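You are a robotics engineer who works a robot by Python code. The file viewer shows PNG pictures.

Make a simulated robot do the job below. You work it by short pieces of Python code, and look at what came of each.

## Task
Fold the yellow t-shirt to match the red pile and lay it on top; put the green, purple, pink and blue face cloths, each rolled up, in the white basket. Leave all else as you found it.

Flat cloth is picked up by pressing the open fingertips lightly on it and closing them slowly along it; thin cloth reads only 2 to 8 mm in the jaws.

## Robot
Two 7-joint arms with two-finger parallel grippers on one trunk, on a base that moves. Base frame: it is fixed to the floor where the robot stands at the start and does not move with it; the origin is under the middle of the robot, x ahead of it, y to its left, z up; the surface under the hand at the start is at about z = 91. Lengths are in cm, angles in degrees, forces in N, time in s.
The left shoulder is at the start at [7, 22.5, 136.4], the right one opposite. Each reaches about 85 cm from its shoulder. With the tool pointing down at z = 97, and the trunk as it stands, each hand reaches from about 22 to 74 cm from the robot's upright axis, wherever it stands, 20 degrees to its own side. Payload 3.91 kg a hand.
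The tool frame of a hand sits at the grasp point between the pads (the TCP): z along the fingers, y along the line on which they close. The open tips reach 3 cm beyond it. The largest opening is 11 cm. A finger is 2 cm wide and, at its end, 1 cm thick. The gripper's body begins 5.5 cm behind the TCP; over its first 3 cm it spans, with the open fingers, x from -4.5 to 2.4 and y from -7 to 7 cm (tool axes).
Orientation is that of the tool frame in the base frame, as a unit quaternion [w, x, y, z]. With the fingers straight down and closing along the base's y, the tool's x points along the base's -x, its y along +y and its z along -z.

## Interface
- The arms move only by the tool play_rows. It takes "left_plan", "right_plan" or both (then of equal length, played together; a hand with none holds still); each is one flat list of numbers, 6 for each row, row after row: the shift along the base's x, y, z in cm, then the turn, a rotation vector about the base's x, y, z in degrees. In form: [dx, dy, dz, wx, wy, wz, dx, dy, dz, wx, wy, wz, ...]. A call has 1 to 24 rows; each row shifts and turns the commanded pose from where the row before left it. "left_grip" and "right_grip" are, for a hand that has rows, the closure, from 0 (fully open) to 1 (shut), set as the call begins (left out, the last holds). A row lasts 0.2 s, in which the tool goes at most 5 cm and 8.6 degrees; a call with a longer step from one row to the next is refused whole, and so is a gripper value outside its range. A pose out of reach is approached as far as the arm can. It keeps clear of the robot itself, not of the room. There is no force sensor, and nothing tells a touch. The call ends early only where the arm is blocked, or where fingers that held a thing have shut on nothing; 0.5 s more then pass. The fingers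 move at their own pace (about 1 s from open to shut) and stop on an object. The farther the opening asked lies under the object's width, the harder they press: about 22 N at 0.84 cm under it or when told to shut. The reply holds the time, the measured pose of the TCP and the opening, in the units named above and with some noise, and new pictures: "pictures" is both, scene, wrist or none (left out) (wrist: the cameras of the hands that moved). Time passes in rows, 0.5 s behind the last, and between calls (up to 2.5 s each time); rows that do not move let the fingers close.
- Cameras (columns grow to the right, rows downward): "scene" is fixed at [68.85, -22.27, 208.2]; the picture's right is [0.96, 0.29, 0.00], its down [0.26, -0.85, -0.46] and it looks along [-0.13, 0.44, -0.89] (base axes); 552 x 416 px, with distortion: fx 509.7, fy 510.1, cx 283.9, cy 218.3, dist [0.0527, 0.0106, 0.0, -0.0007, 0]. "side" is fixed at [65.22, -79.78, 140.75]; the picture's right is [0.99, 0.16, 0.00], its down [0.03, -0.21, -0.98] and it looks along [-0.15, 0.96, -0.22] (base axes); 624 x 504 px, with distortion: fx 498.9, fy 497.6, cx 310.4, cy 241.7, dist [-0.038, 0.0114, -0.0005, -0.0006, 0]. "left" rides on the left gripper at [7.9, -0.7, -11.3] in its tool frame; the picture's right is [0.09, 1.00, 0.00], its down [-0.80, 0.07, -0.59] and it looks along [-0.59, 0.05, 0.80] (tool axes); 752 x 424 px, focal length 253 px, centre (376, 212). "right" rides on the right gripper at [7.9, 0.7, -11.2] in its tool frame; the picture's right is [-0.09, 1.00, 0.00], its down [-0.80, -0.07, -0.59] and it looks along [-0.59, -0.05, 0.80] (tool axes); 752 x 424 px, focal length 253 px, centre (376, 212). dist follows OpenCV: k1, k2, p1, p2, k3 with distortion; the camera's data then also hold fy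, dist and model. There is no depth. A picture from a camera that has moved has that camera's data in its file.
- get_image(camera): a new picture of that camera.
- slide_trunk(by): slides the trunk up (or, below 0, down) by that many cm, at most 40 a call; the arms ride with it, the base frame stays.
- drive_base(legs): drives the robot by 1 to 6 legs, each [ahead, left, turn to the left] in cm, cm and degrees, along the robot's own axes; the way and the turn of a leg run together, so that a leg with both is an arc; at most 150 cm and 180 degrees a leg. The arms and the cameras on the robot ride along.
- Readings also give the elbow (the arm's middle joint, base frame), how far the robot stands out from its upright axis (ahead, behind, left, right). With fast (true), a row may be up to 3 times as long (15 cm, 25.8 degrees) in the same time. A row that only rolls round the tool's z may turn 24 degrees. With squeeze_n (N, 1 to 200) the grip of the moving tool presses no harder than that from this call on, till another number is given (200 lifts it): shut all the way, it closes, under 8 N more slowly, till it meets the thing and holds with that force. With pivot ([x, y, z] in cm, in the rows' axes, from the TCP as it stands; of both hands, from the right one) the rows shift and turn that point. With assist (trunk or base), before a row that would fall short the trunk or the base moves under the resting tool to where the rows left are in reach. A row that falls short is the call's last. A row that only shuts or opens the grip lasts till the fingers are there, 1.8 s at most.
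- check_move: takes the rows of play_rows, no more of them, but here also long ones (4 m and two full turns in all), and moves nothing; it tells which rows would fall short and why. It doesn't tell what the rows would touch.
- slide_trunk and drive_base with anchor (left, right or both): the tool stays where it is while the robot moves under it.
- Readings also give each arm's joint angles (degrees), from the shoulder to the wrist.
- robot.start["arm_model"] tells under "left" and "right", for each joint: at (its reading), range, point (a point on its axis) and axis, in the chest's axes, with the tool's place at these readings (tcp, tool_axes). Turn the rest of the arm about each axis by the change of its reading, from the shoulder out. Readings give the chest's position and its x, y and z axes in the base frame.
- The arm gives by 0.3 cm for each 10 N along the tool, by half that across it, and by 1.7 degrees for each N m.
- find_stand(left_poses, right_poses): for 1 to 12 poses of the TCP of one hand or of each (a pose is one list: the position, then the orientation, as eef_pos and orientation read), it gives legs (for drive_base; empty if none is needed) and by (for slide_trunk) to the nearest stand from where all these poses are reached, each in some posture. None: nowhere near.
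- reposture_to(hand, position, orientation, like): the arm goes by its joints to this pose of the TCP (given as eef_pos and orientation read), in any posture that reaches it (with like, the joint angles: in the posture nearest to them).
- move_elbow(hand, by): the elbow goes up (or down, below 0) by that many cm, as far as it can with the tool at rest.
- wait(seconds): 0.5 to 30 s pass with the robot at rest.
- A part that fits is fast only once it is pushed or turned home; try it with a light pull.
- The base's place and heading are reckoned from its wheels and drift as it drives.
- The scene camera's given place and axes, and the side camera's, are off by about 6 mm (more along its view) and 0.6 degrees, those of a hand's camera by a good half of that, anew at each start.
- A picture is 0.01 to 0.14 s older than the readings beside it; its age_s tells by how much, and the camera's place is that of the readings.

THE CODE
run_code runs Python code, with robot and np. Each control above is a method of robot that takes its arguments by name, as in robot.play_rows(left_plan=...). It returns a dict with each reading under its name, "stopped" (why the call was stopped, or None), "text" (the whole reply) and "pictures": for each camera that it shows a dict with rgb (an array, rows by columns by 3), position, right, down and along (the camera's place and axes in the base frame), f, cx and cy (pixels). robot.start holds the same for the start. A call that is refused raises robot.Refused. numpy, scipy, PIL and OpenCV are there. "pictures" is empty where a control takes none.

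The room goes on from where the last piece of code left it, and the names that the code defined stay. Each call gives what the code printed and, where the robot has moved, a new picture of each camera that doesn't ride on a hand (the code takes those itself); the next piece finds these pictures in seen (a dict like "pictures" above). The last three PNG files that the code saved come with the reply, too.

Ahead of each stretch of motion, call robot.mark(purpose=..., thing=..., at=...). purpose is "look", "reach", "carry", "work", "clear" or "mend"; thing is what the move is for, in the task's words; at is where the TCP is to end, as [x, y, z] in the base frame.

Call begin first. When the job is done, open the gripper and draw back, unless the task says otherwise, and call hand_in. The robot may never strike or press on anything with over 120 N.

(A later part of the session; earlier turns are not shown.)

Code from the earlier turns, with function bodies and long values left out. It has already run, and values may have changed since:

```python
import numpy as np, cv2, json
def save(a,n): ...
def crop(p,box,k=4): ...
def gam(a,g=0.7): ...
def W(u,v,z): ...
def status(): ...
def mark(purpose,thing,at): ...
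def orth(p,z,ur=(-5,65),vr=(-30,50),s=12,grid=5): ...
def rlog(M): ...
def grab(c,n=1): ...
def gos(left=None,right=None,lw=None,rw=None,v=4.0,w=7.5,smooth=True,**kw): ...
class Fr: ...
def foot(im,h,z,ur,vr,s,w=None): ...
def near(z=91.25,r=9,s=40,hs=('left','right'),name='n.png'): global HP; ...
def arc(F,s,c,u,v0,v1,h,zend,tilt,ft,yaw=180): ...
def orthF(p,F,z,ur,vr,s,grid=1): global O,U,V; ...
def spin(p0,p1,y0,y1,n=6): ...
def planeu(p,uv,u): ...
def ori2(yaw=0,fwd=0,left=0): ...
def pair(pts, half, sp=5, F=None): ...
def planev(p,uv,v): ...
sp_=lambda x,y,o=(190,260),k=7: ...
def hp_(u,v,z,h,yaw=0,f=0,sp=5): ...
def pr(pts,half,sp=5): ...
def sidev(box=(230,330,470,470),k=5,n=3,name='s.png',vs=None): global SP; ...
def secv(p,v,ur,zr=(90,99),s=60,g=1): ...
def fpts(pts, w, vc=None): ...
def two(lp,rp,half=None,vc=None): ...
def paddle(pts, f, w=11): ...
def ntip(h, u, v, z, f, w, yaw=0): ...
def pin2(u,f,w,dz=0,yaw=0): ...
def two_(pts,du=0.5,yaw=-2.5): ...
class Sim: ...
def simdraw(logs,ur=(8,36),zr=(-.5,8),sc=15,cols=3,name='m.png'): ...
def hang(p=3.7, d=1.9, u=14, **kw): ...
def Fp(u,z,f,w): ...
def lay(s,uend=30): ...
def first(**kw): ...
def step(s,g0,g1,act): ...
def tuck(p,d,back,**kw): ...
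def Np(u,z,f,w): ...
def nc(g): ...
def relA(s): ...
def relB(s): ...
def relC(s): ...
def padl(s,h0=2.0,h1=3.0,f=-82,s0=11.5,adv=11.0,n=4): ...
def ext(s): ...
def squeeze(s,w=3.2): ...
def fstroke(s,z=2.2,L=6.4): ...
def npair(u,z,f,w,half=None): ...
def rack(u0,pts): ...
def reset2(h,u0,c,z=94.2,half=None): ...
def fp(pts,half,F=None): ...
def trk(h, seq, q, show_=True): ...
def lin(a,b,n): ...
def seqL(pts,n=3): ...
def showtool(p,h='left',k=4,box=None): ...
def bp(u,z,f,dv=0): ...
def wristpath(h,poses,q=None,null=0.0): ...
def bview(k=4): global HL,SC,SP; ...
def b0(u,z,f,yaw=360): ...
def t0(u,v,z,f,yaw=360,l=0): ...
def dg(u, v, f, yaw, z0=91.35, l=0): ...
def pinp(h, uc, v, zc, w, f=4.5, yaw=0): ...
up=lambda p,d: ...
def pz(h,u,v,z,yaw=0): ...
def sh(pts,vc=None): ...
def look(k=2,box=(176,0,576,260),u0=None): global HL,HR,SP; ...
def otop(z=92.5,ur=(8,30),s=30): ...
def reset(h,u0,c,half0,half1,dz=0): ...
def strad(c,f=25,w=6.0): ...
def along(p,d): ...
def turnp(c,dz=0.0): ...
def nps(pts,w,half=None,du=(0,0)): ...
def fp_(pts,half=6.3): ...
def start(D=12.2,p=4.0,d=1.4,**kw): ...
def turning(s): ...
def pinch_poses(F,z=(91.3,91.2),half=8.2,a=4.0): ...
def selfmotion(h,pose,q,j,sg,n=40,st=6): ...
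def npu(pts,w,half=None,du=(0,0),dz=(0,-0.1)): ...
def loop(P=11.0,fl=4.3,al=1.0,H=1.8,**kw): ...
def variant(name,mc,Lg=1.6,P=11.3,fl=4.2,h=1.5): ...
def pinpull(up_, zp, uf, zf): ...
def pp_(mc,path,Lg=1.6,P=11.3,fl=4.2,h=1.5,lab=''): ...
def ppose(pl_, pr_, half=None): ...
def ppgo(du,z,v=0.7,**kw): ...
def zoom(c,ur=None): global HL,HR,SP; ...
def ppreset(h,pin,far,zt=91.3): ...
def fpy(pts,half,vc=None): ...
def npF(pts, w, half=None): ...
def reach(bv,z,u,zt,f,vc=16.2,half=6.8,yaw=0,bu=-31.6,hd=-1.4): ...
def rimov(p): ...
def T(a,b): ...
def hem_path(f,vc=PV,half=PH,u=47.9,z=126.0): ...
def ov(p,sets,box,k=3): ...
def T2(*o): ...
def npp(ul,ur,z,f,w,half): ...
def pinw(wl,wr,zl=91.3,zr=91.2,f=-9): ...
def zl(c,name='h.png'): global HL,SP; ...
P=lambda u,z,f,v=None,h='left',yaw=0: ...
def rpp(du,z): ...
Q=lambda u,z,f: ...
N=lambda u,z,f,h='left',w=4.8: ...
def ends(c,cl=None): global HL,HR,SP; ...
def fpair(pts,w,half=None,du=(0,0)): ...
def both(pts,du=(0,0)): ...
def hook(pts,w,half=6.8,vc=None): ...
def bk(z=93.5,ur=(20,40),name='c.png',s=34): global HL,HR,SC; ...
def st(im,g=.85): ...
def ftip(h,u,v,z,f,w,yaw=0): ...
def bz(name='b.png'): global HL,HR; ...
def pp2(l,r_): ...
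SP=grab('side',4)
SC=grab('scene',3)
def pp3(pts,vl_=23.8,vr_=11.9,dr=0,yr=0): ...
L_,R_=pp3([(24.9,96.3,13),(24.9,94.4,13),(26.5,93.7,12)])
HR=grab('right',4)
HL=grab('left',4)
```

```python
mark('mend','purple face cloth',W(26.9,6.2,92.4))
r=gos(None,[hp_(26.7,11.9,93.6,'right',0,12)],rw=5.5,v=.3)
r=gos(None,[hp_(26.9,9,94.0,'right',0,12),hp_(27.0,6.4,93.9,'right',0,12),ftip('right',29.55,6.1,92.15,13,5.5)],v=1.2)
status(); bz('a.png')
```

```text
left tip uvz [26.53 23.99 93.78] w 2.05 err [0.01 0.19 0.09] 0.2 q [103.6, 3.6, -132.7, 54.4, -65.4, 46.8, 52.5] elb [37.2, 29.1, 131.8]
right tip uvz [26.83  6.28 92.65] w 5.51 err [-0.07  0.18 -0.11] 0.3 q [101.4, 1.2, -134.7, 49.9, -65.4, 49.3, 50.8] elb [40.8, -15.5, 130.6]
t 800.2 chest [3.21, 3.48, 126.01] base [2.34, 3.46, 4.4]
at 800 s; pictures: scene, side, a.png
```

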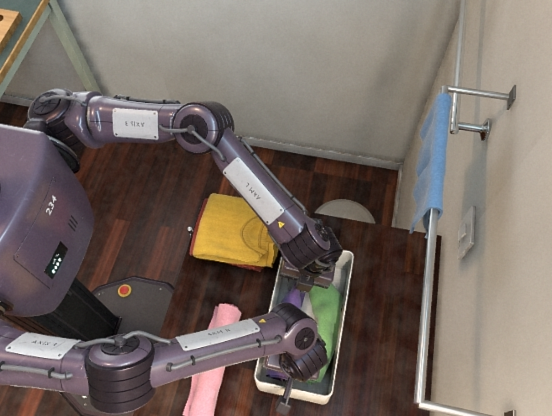

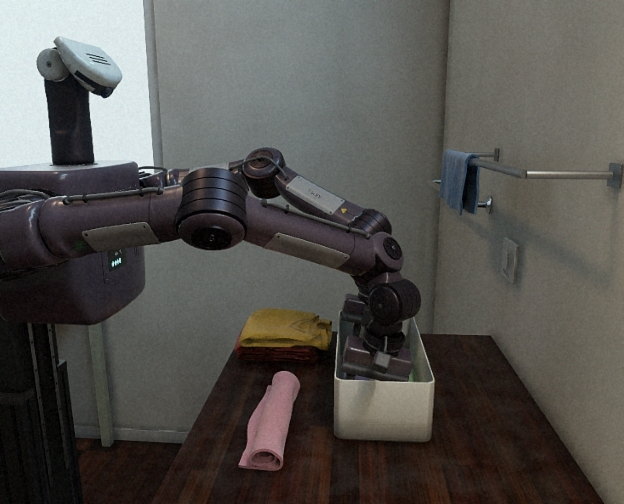

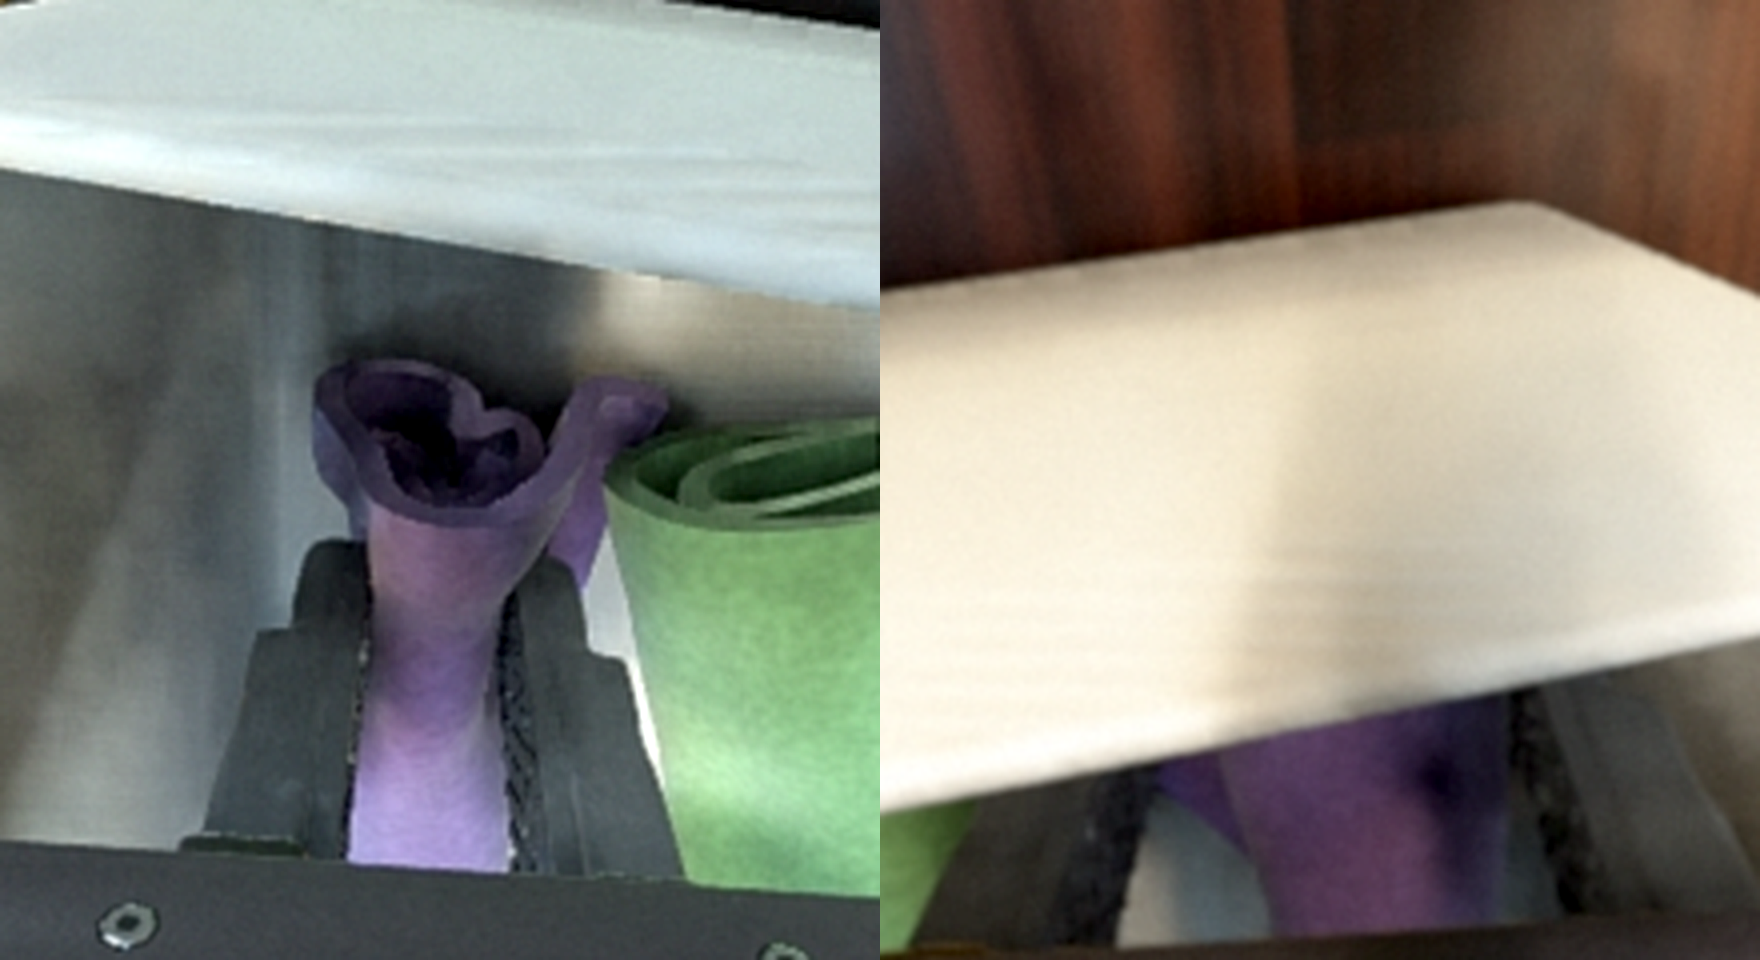

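```python
r=gos(None,[hp_(26.5,6.1,92.4,'right',0,13)],rw=2.2,v=.15)
L_,R_=pp2([(26.3,23.5,94.4,13,0),(25.7,23.0,95.3,14,0)],[(26.1,5.9,94.4,13,0),(25.4,5.5,96.3,14,0)])
r=gos(L_,R_,v=1,w=5)
status(); bz()
SC=grab('scene',3); save(st(crop(SC,(250,240,360,405),6),.7),'a.png')
```

```text
left tip uvz [25.75 23.2  95.35] w 2.05 err [0.03 0.19 0.05] 0.3 q [105.0, 1.9, -133.3, 53.6, -67.9, 50.5, 51.7] elb [37.1, 28.1, 132.5]
right tip uvz [25.38  5.66 96.23] w 2.2 err [-0.05  0.16 -0.07] 0.5 q [106.5, 4.8, -132.0, 56.8, -69.2, 48.9, 50.5] elb [40.4, -17.3, 133.3]
t 804.0 chest [3.22, 3.47, 126.01] base [2.33, 3.46, 4.4]
at 804 s; pictures: scene, side, b.png, a.png
```

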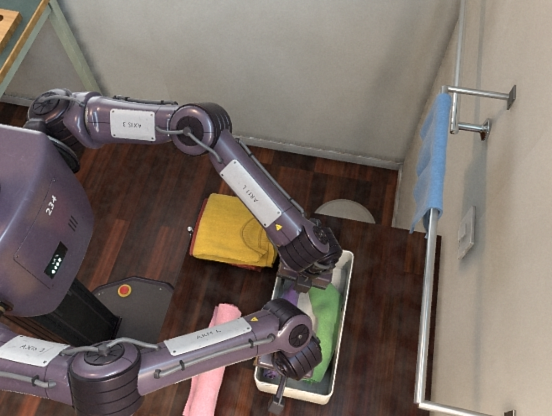

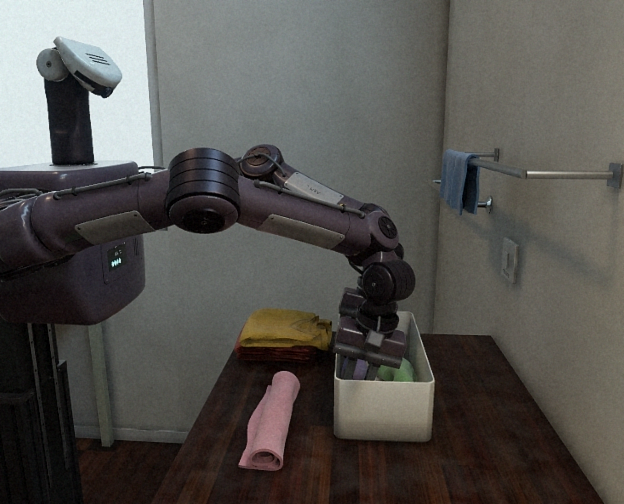

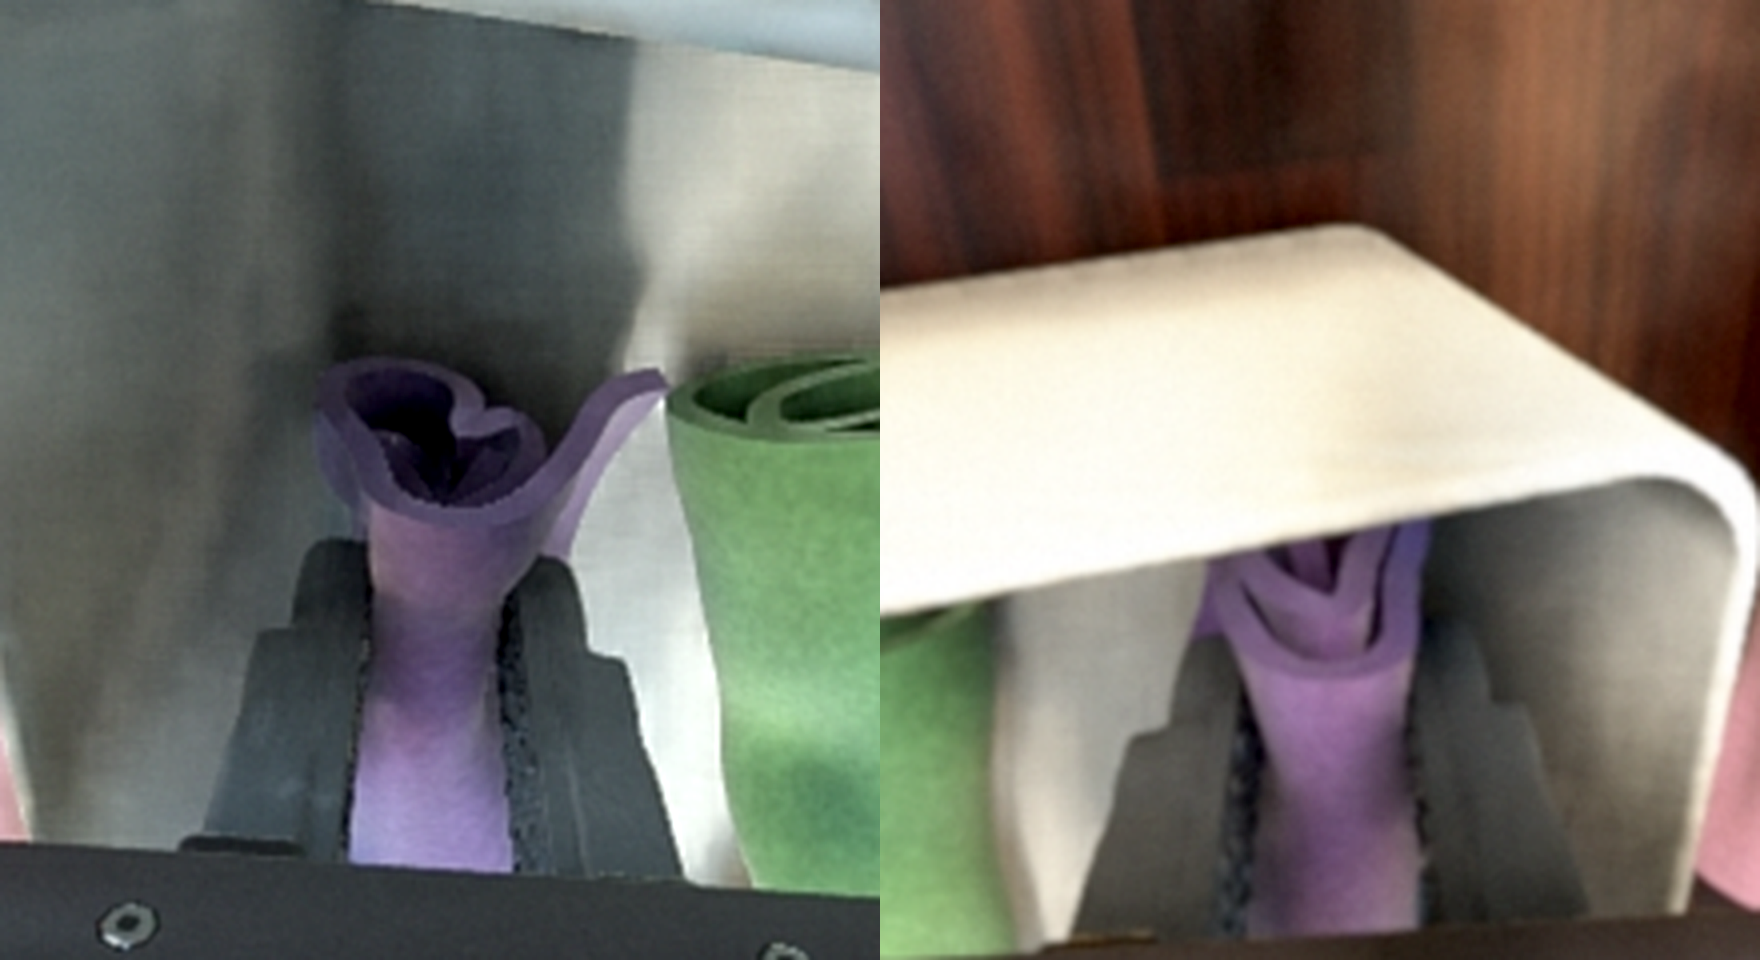

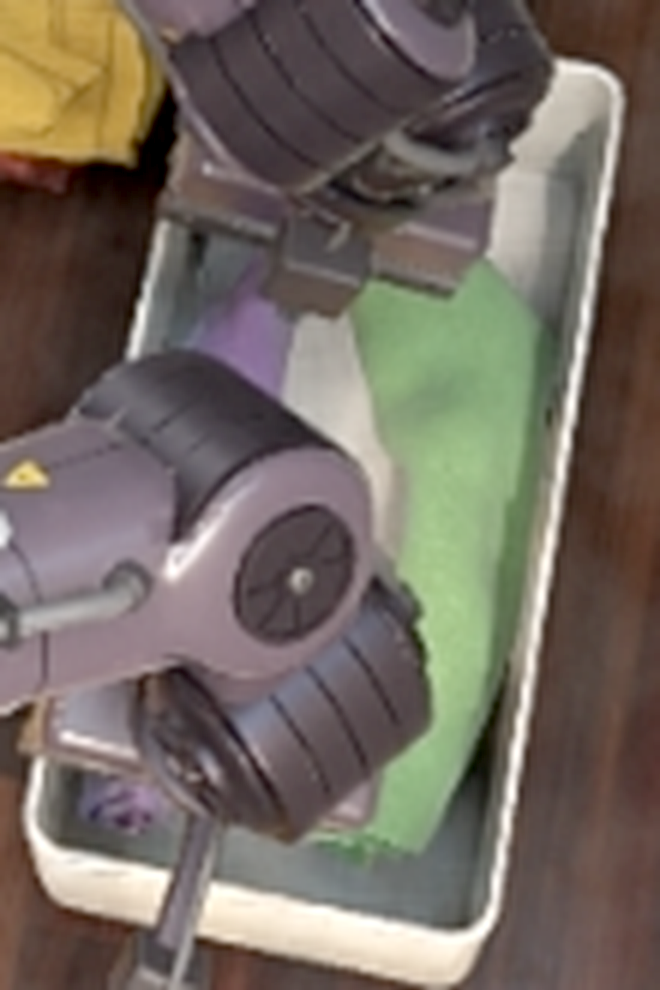

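```python
mark('mend','purple face cloth',W(30.6,14,92.8))
L_,R_=pp2([(26.0,22.6,95.0,14,0),(27.3,22.6,94.5,12,0),(28.3,22.6,93.5,10,0)],[(25.4,5.2,94.9,14,0),(26.8,5.2,93.8,12,0),(28.3,5.2,93.1,10,0)])
r=gos(L_,R_,v=.7,w=5)
status(); bz()
SC=grab('scene',3); save(st(crop(SC,(250,240,360,405),6),.7),'a.png')
```

```text
left tip uvz [28.33 22.75 93.54] w 2.05 err [0.01 0.15 0.04] 0.1 q [101.8, -0.2, -134.1, 48.1, -64.7, 48.1, 52.0] elb [37.5, 27.1, 130.8]
right tip uvz [28.27  5.41 93.  ] w 2.2 err [-0.04  0.21 -0.1 ] 0.2 q [101.5, 2.4, -133.8, 49.4, -65.0, 46.8, 49.7] elb [40.8, -16.1, 130.7]
t 806.0 chest [3.21, 3.47, 126.01] base [2.33, 3.46, 4.4]
at 806 s; pictures: scene, side, b.png, a.png
```

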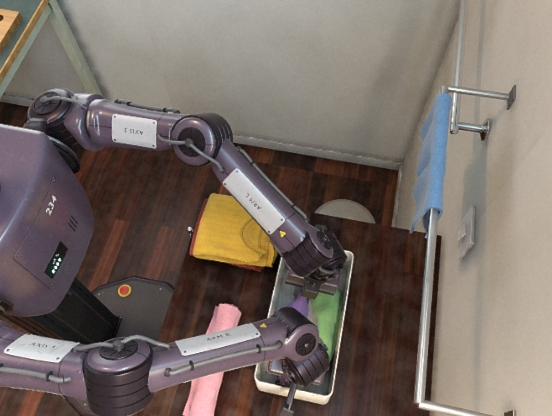

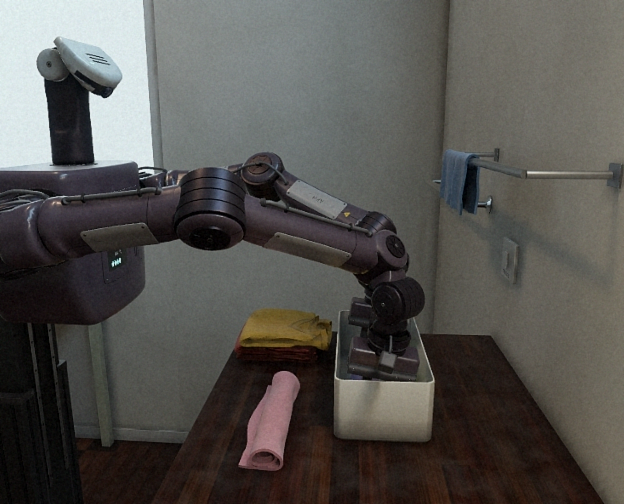

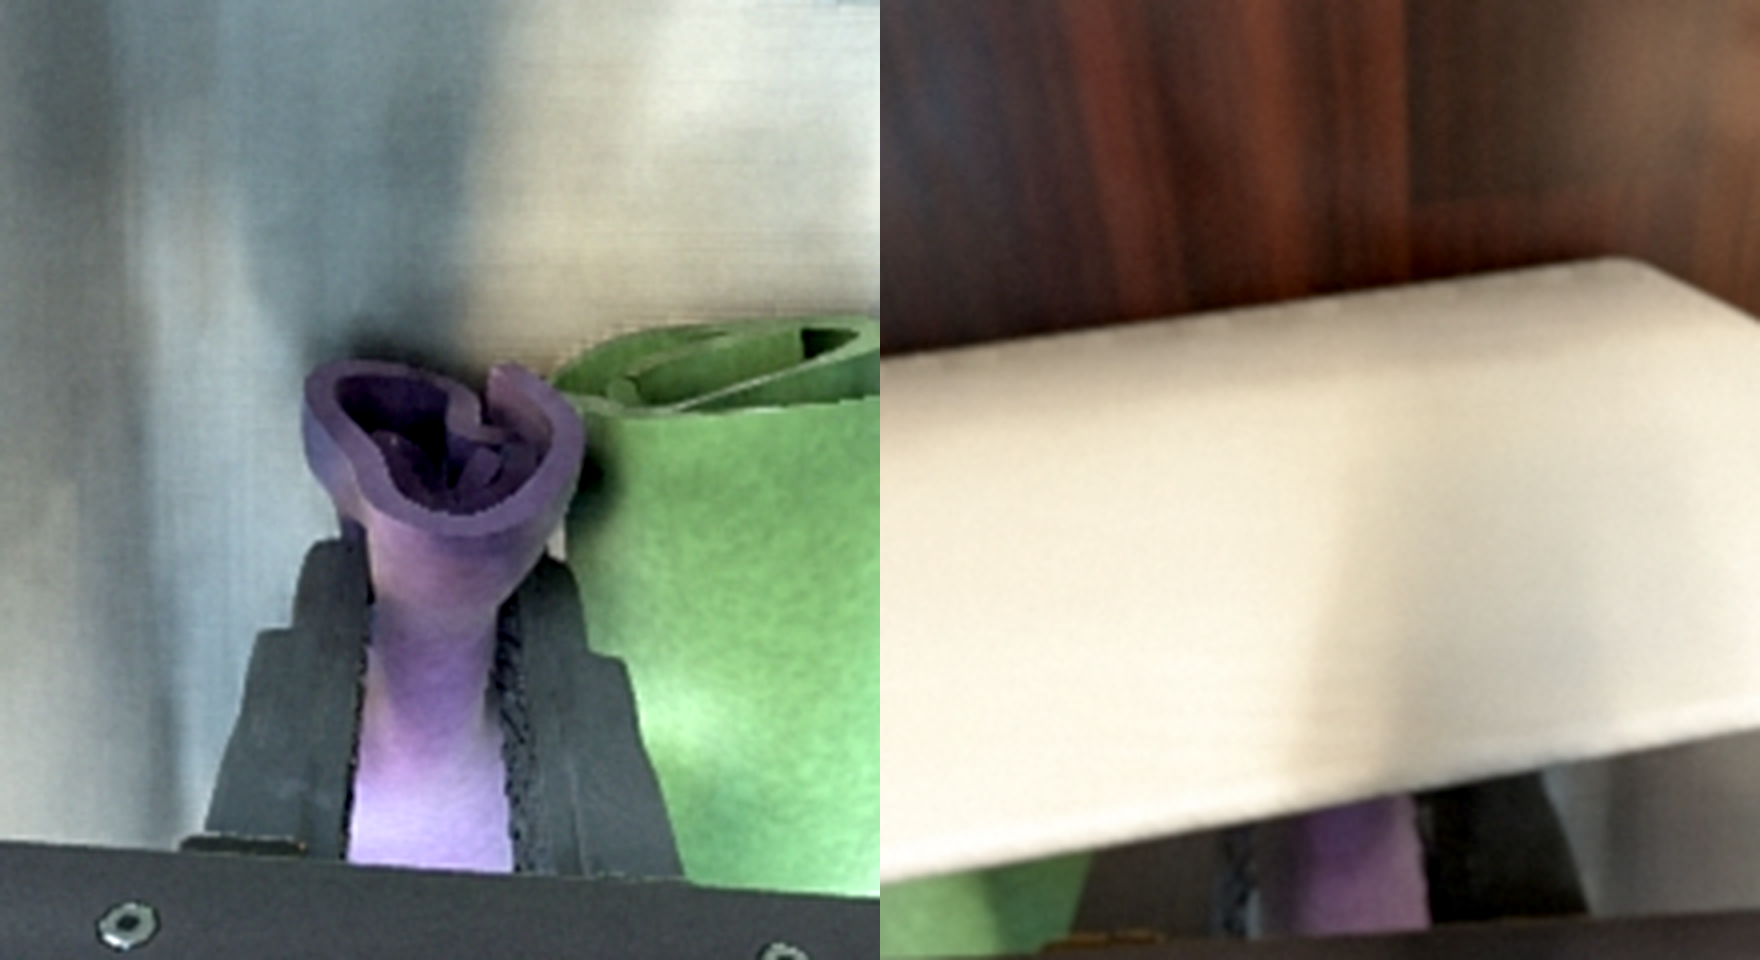

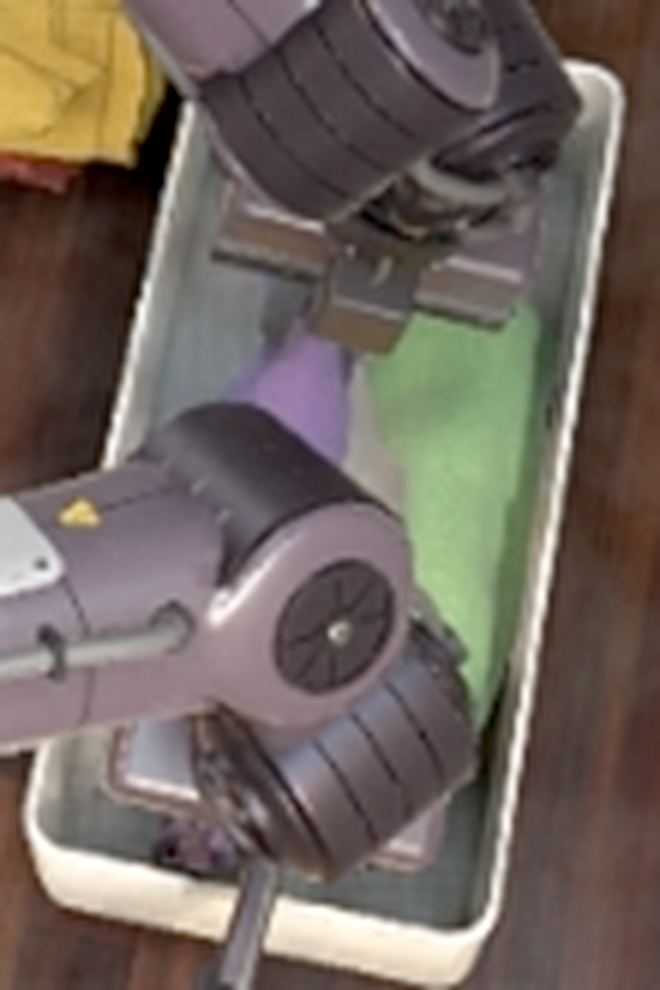

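```python
L_,R_=pp2([(29.4,22.6,92.9,6,0),(30.9,22.6,92.7,1,0)],[(29.4,5.3,92.7,6,0),(30.8,5.4,92.6,1,0)])
r=gos(L_,R_,v=.6,w=5)
status(); 
HL=grab('left',4); SC=grab('scene',3)
save(np.hstack([st(crop(HL,(266,30,586,270),4)),st(crop(SC,(250,245,360,405),6),.7)]),'a.png')
```

```text
left tip uvz [30.87 22.75 92.86] w 2.03 err [-0.06  0.15  0.16] 0.4 q [102.1, 4.6, -129.1, 54.6, -59.6, 34.6, 55.7] elb [37.3, 29.5, 131.0]
right tip uvz [30.73  5.54 92.63] w 2.21 err [-0.07  0.13  0.03] 0.2 q [101.1, 7.3, -126.9, 54.6, -62.3, 32.8, 51.6] elb [40.9, -18.5, 130.5]
t 807.4 chest [3.1, 3.46, 125.9] base [2.33, 3.46, 4.4]
at 807 s; pictures: scene, side, a.png
```

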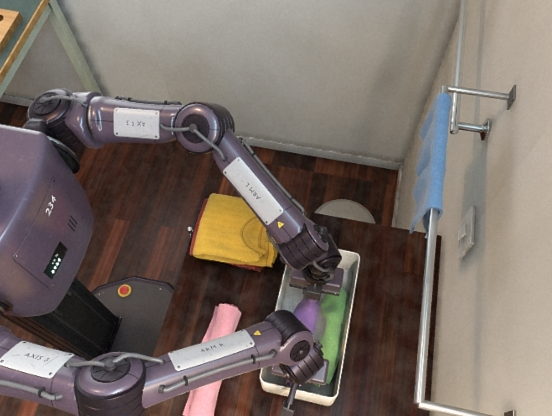

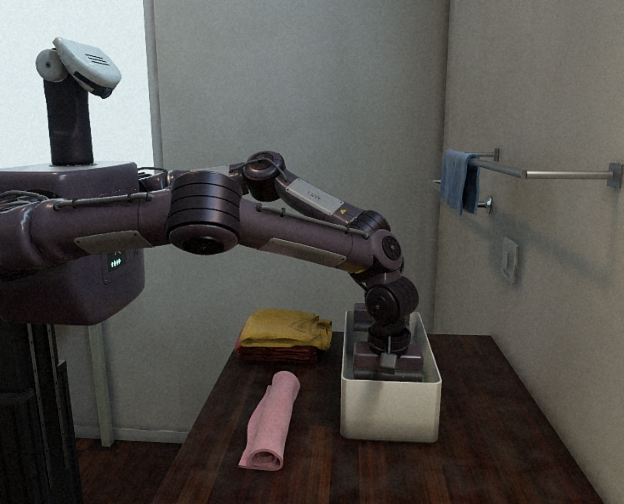

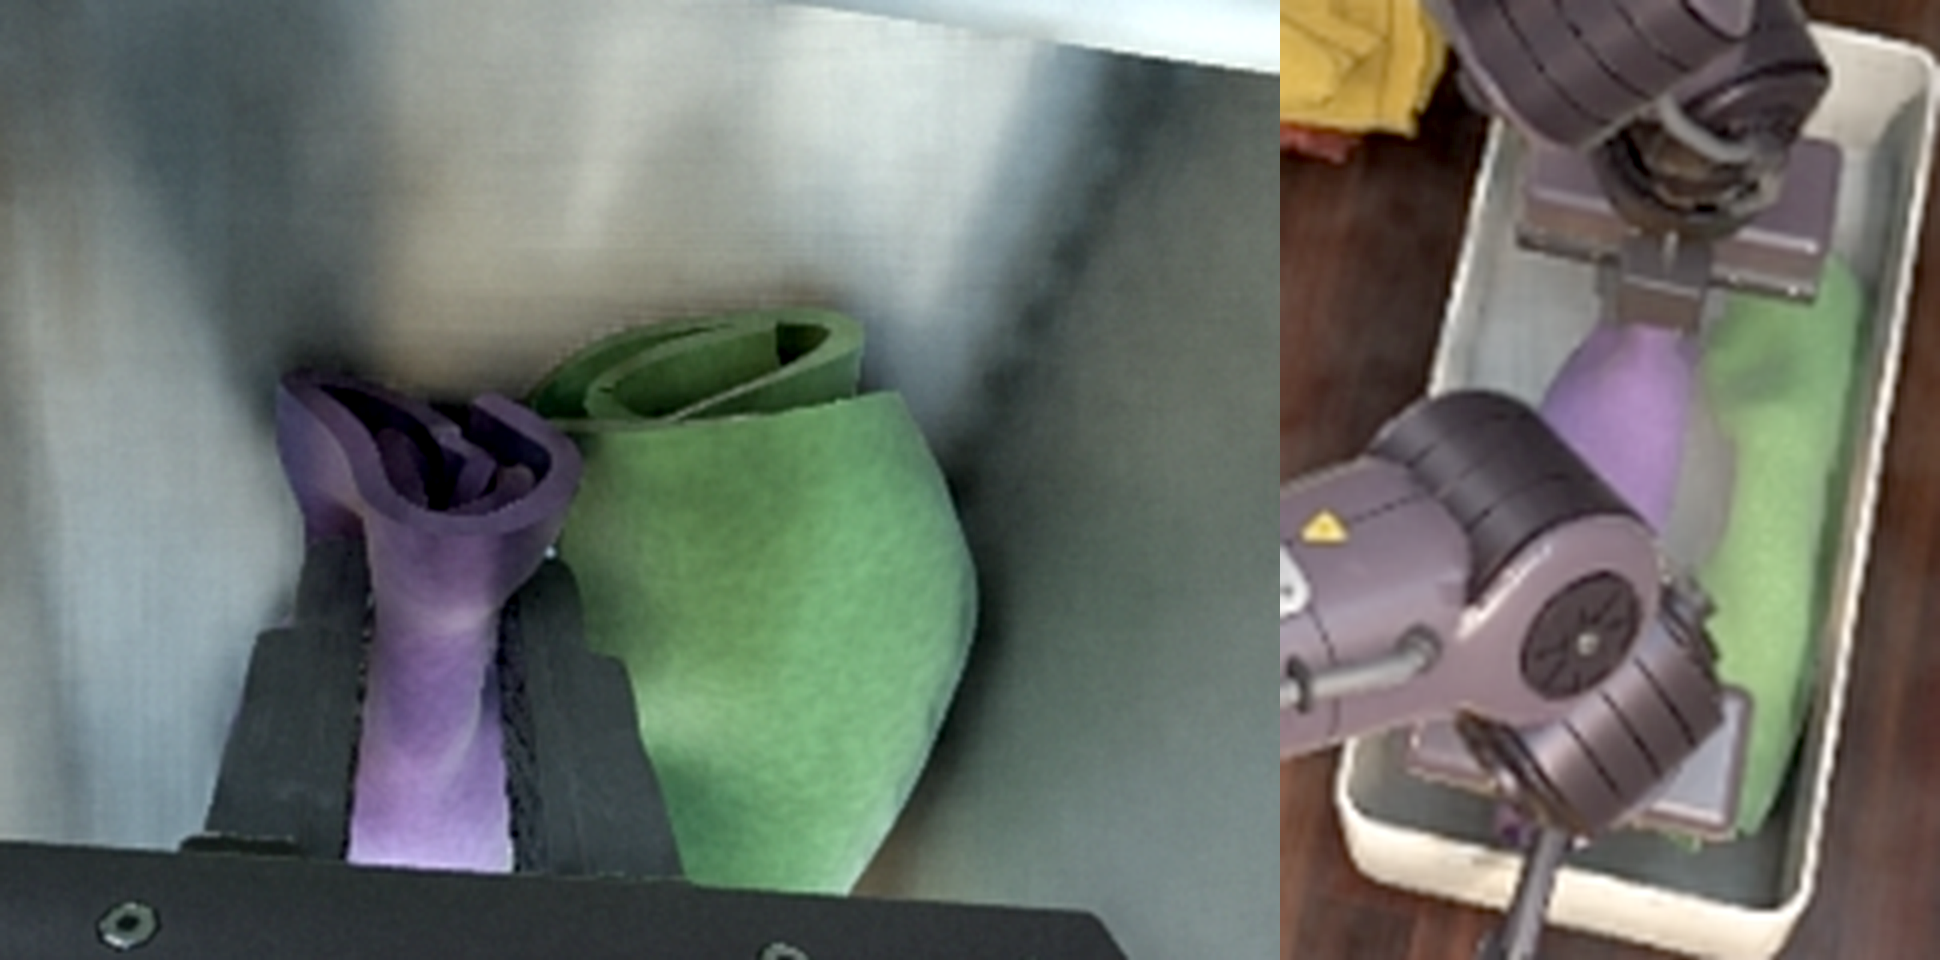

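```python
HL=grab('left',4); SC=grab('scene',4); SP=grab('side',3)
save(np.hstack([gam(orth(HL,93.5,(20,42),(14,33),34,2),.9),gam(orth(HL,102,(20,42),(20,36),34,2),.9),gam(orth(SC,102,(20,42),(-2,34),34,2),.9)])[:, :],'c.png')
save(np.hstack([gam(orth(SC,93.5,(20,42),(-2,34),30,2),.9),secv(SP,.3,(20,42),(88,110),30)]),'b.png')
```

```text
at 807 s; pictures: b.png
```

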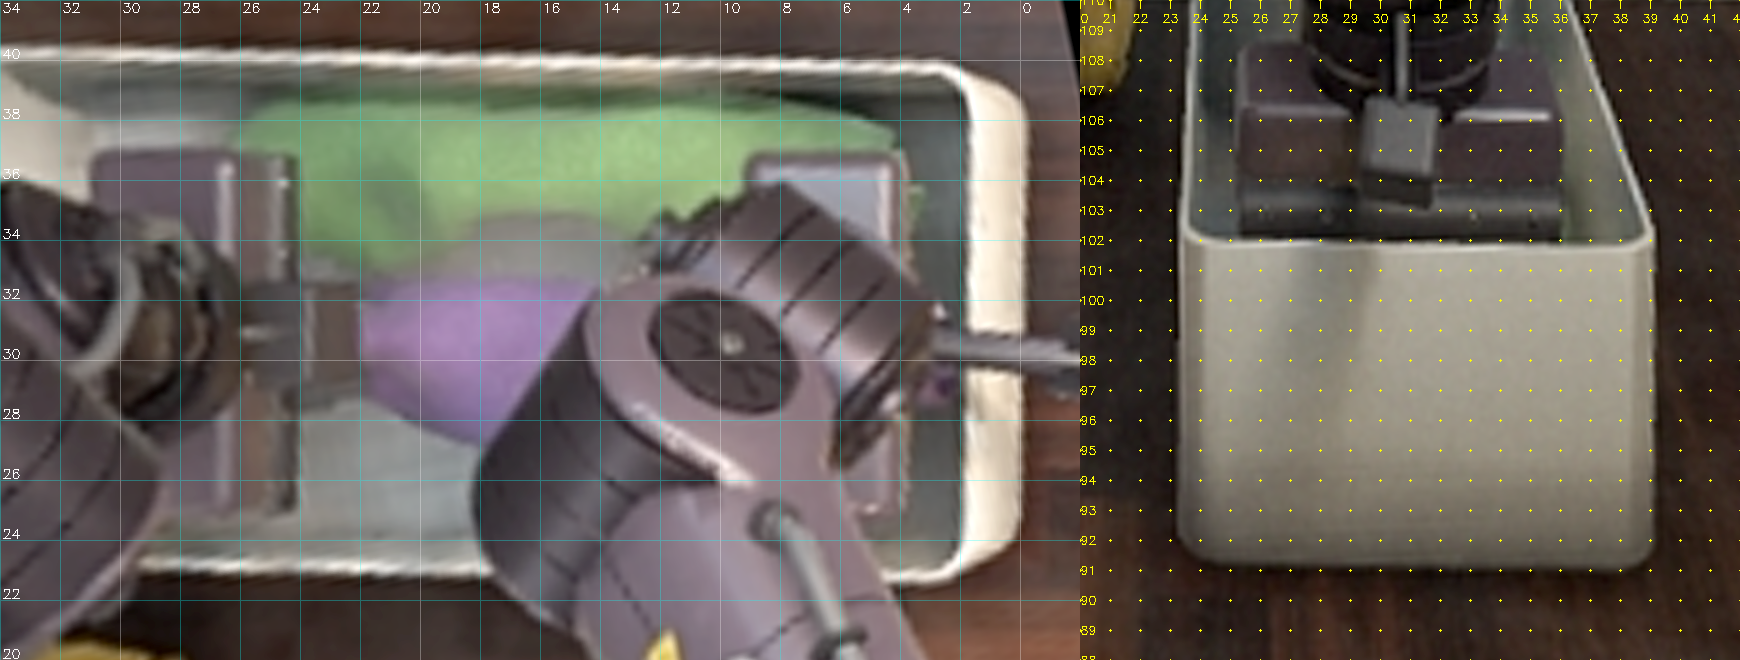

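```python
mark('clear','purple face cloth',W(29,14,104))
L_,R_=pp2([(31.1,22.6,93.2,0,0)],[(31.0,5.4,93.1,0,0)])
r=gos(L_,R_,lw=3.6,rw=3.6,v=.3,w=5)
L_,R_=pp2([(30.8,22.6,93.5,0,0)],[(30.7,5.4,93.4,0,0)])
r=gos(L_,R_,lw=5.3,rw=5.3,v=.2,w=5)
L_,R_=pp2([(30.7,22.6,97,0,0),(29,21.5,104.3,0,0)],[(30.6,5.6,97,0,0),(29,7.5,104.3,0,0)])
r=gos(L_,R_,v=2,w=5)
status(); bk(ur=(21,41))
```

```text
left tip uvz [ 28.92  21.66 104.38] w 5.35 err [-0.1   0.17  0.08] 0.5 q [115.0, 8.3, -122.7, 63.9, -69.6, 37.2, 56.4] elb [35.1, 31.1, 137.6]
right tip uvz [ 29.03   7.72 104.3 ] w 5.31 err [0.02 0.24 0.  ] 0.5 q [113.6, 8.7, -120.7, 62.1, -72.8, 35.7, 52.7] elb [39.2, -19.2, 136.9]
t 812.6 chest [3.18, 3.46, 125.89] base [2.33, 3.46, 4.4]
at 813 s; pictures: scene, side, c.png, b.png
```

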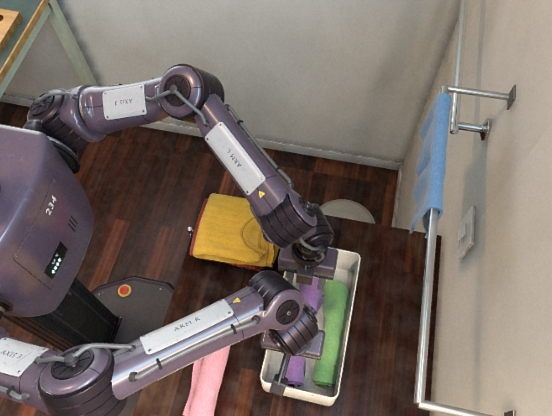

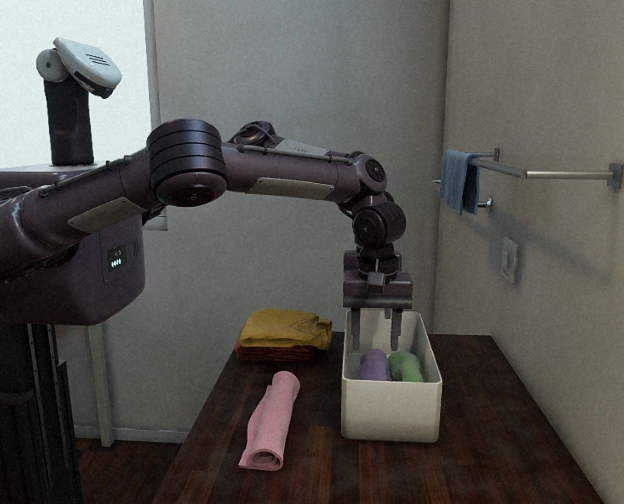

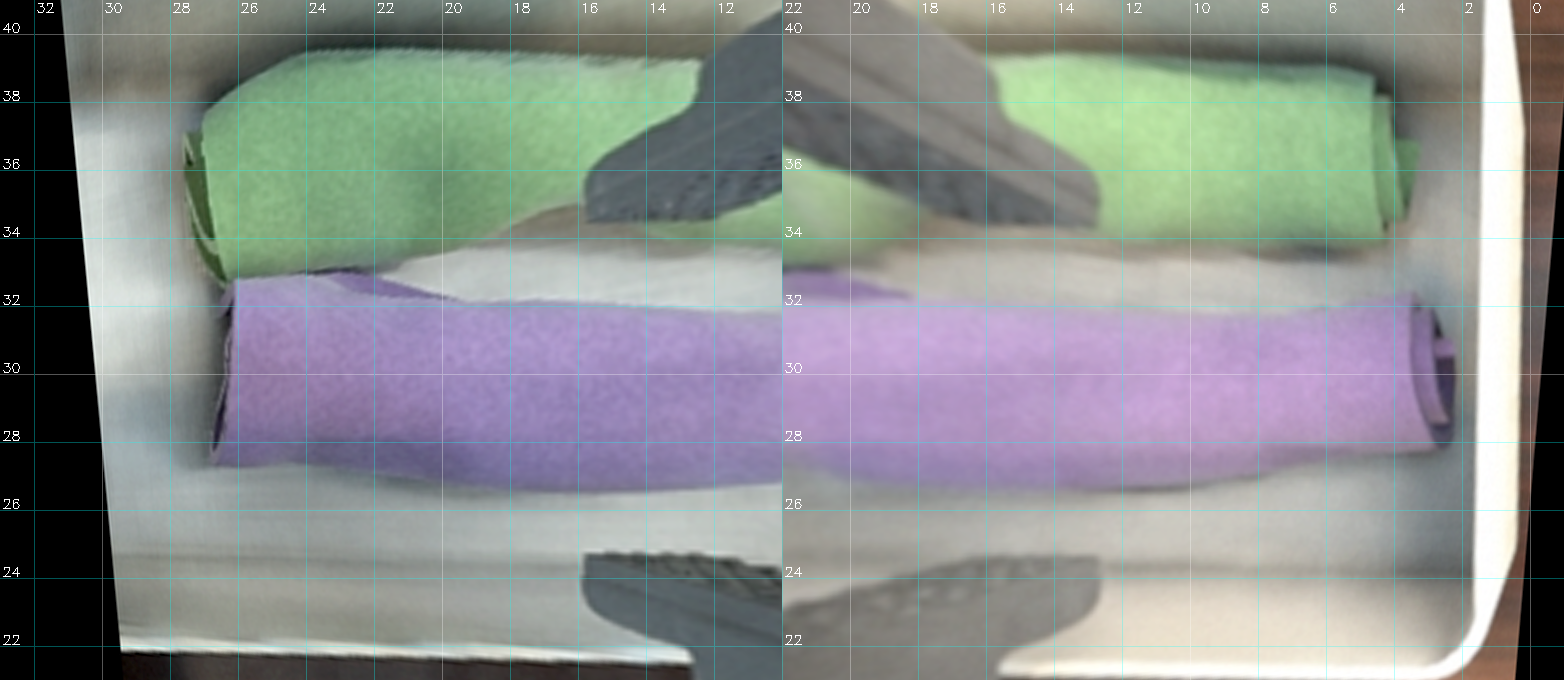

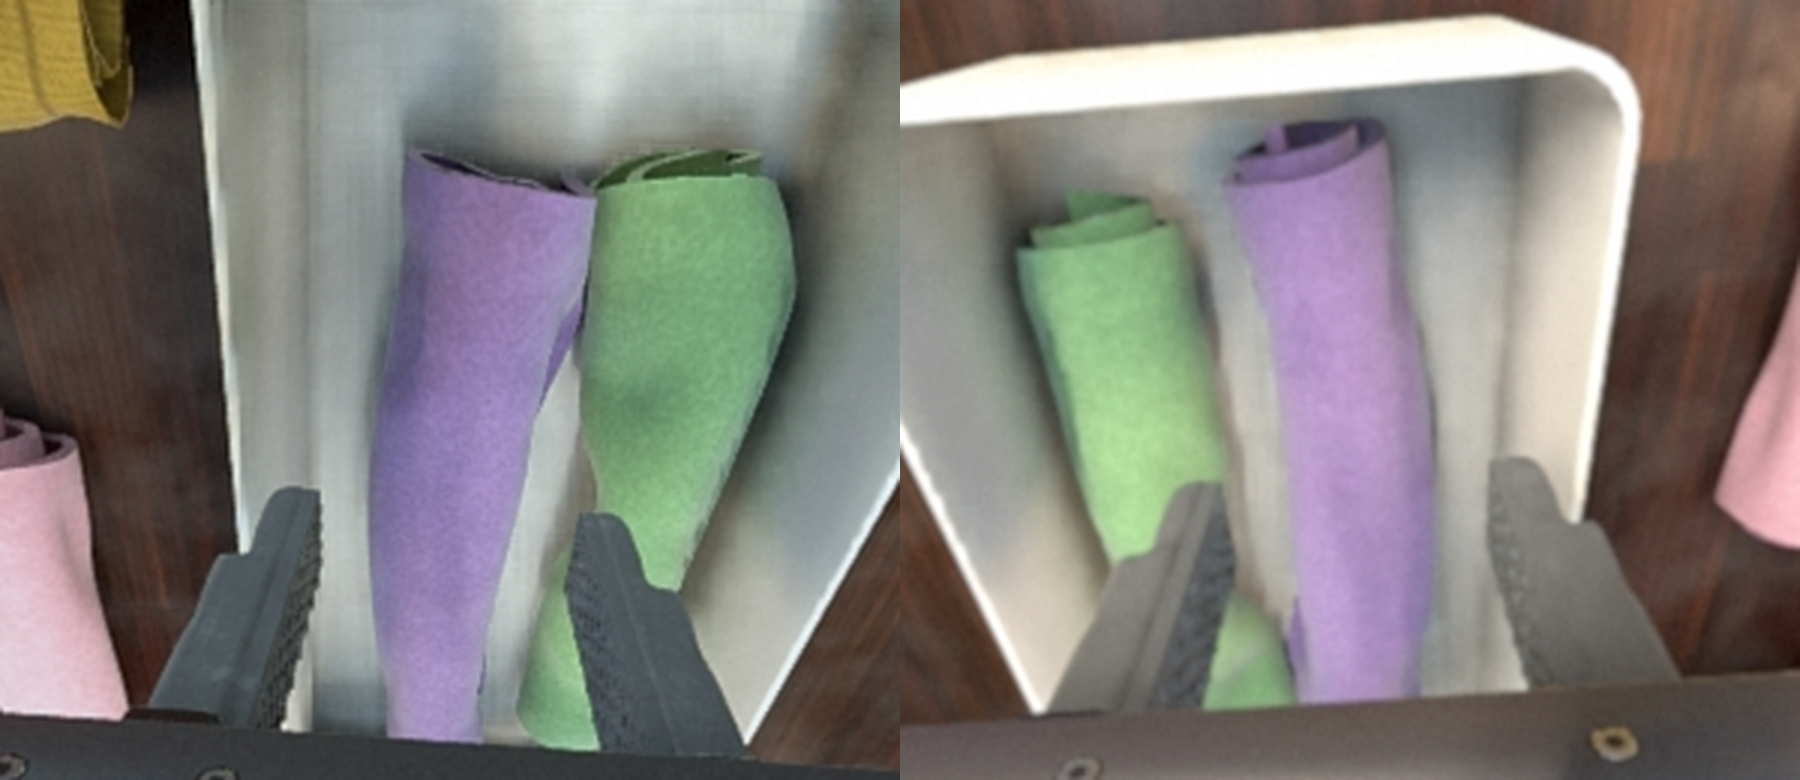

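```python
save(np.hstack([gam(orth(HL,102,(21,42),(14,34),34,1),.9),gam(orth(HR,102,(21,42),(-2,18),34,1),.9)]),'c.png')
```

```text
at 813 s; pictures: c.png
```

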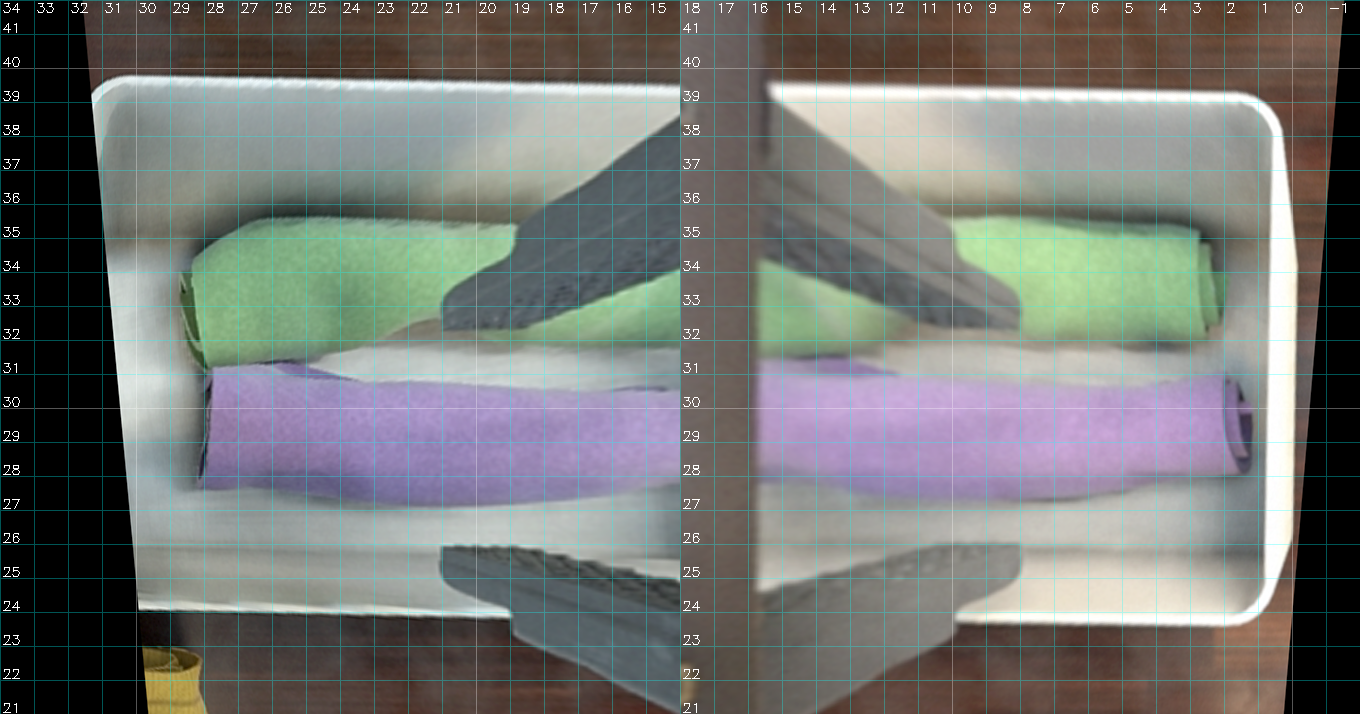

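```python
mark('work','purple face cloth',W(27.7,13.5,92.7))
L_,R_=pp2([(27.2,20,99.5,9,0),(25.9,19.6,95.2,14,0),(25.35,19.6,92.8,15,0)],[(27.2,7.5,99.5,9,0),(25.9,7.5,95.2,14,0),(25.3,7.5,92.7,15,0)])
r=gos(L_,R_,lw=0,rw=0,v=1.5,w=5)
L_,R_=pp2([(27.7,19.6,92.8,12,0)],[(27.9,7.5,92.7,12,0)])
r=gos(L_,R_,v=.5,w=5)
status(); bz()
save(np.hstack([gam(orth(HL,93.5,(21,42),(12,32),34,1),.9),gam(orth(HR,93.5,(21,42),(-1,18),34,1),.9)]),'c.png')
```

```text
left tip uvz [27.63 19.76 93.07] w 0.0 err [-0.08  0.16  0.27] 0.3 q [101.6, -6.4, -141.0, 45.2, -58.4, 56.3, 58.9] elb [37.4, 24.0, 130.5]
right tip uvz [27.82  7.66 92.94] w 0.0 err [-0.1   0.17  0.25] 0.4 q [98.5, -3.7, -134.5, 40.6, -69.9, 50.7, 46.5] elb [40.6, -12.9, 129.0]
t 816.6 chest [3.0, 3.42, 125.99] base [2.33, 3.46, 4.4]
at 817 s; pictures: scene, side, b.png, c.png
```

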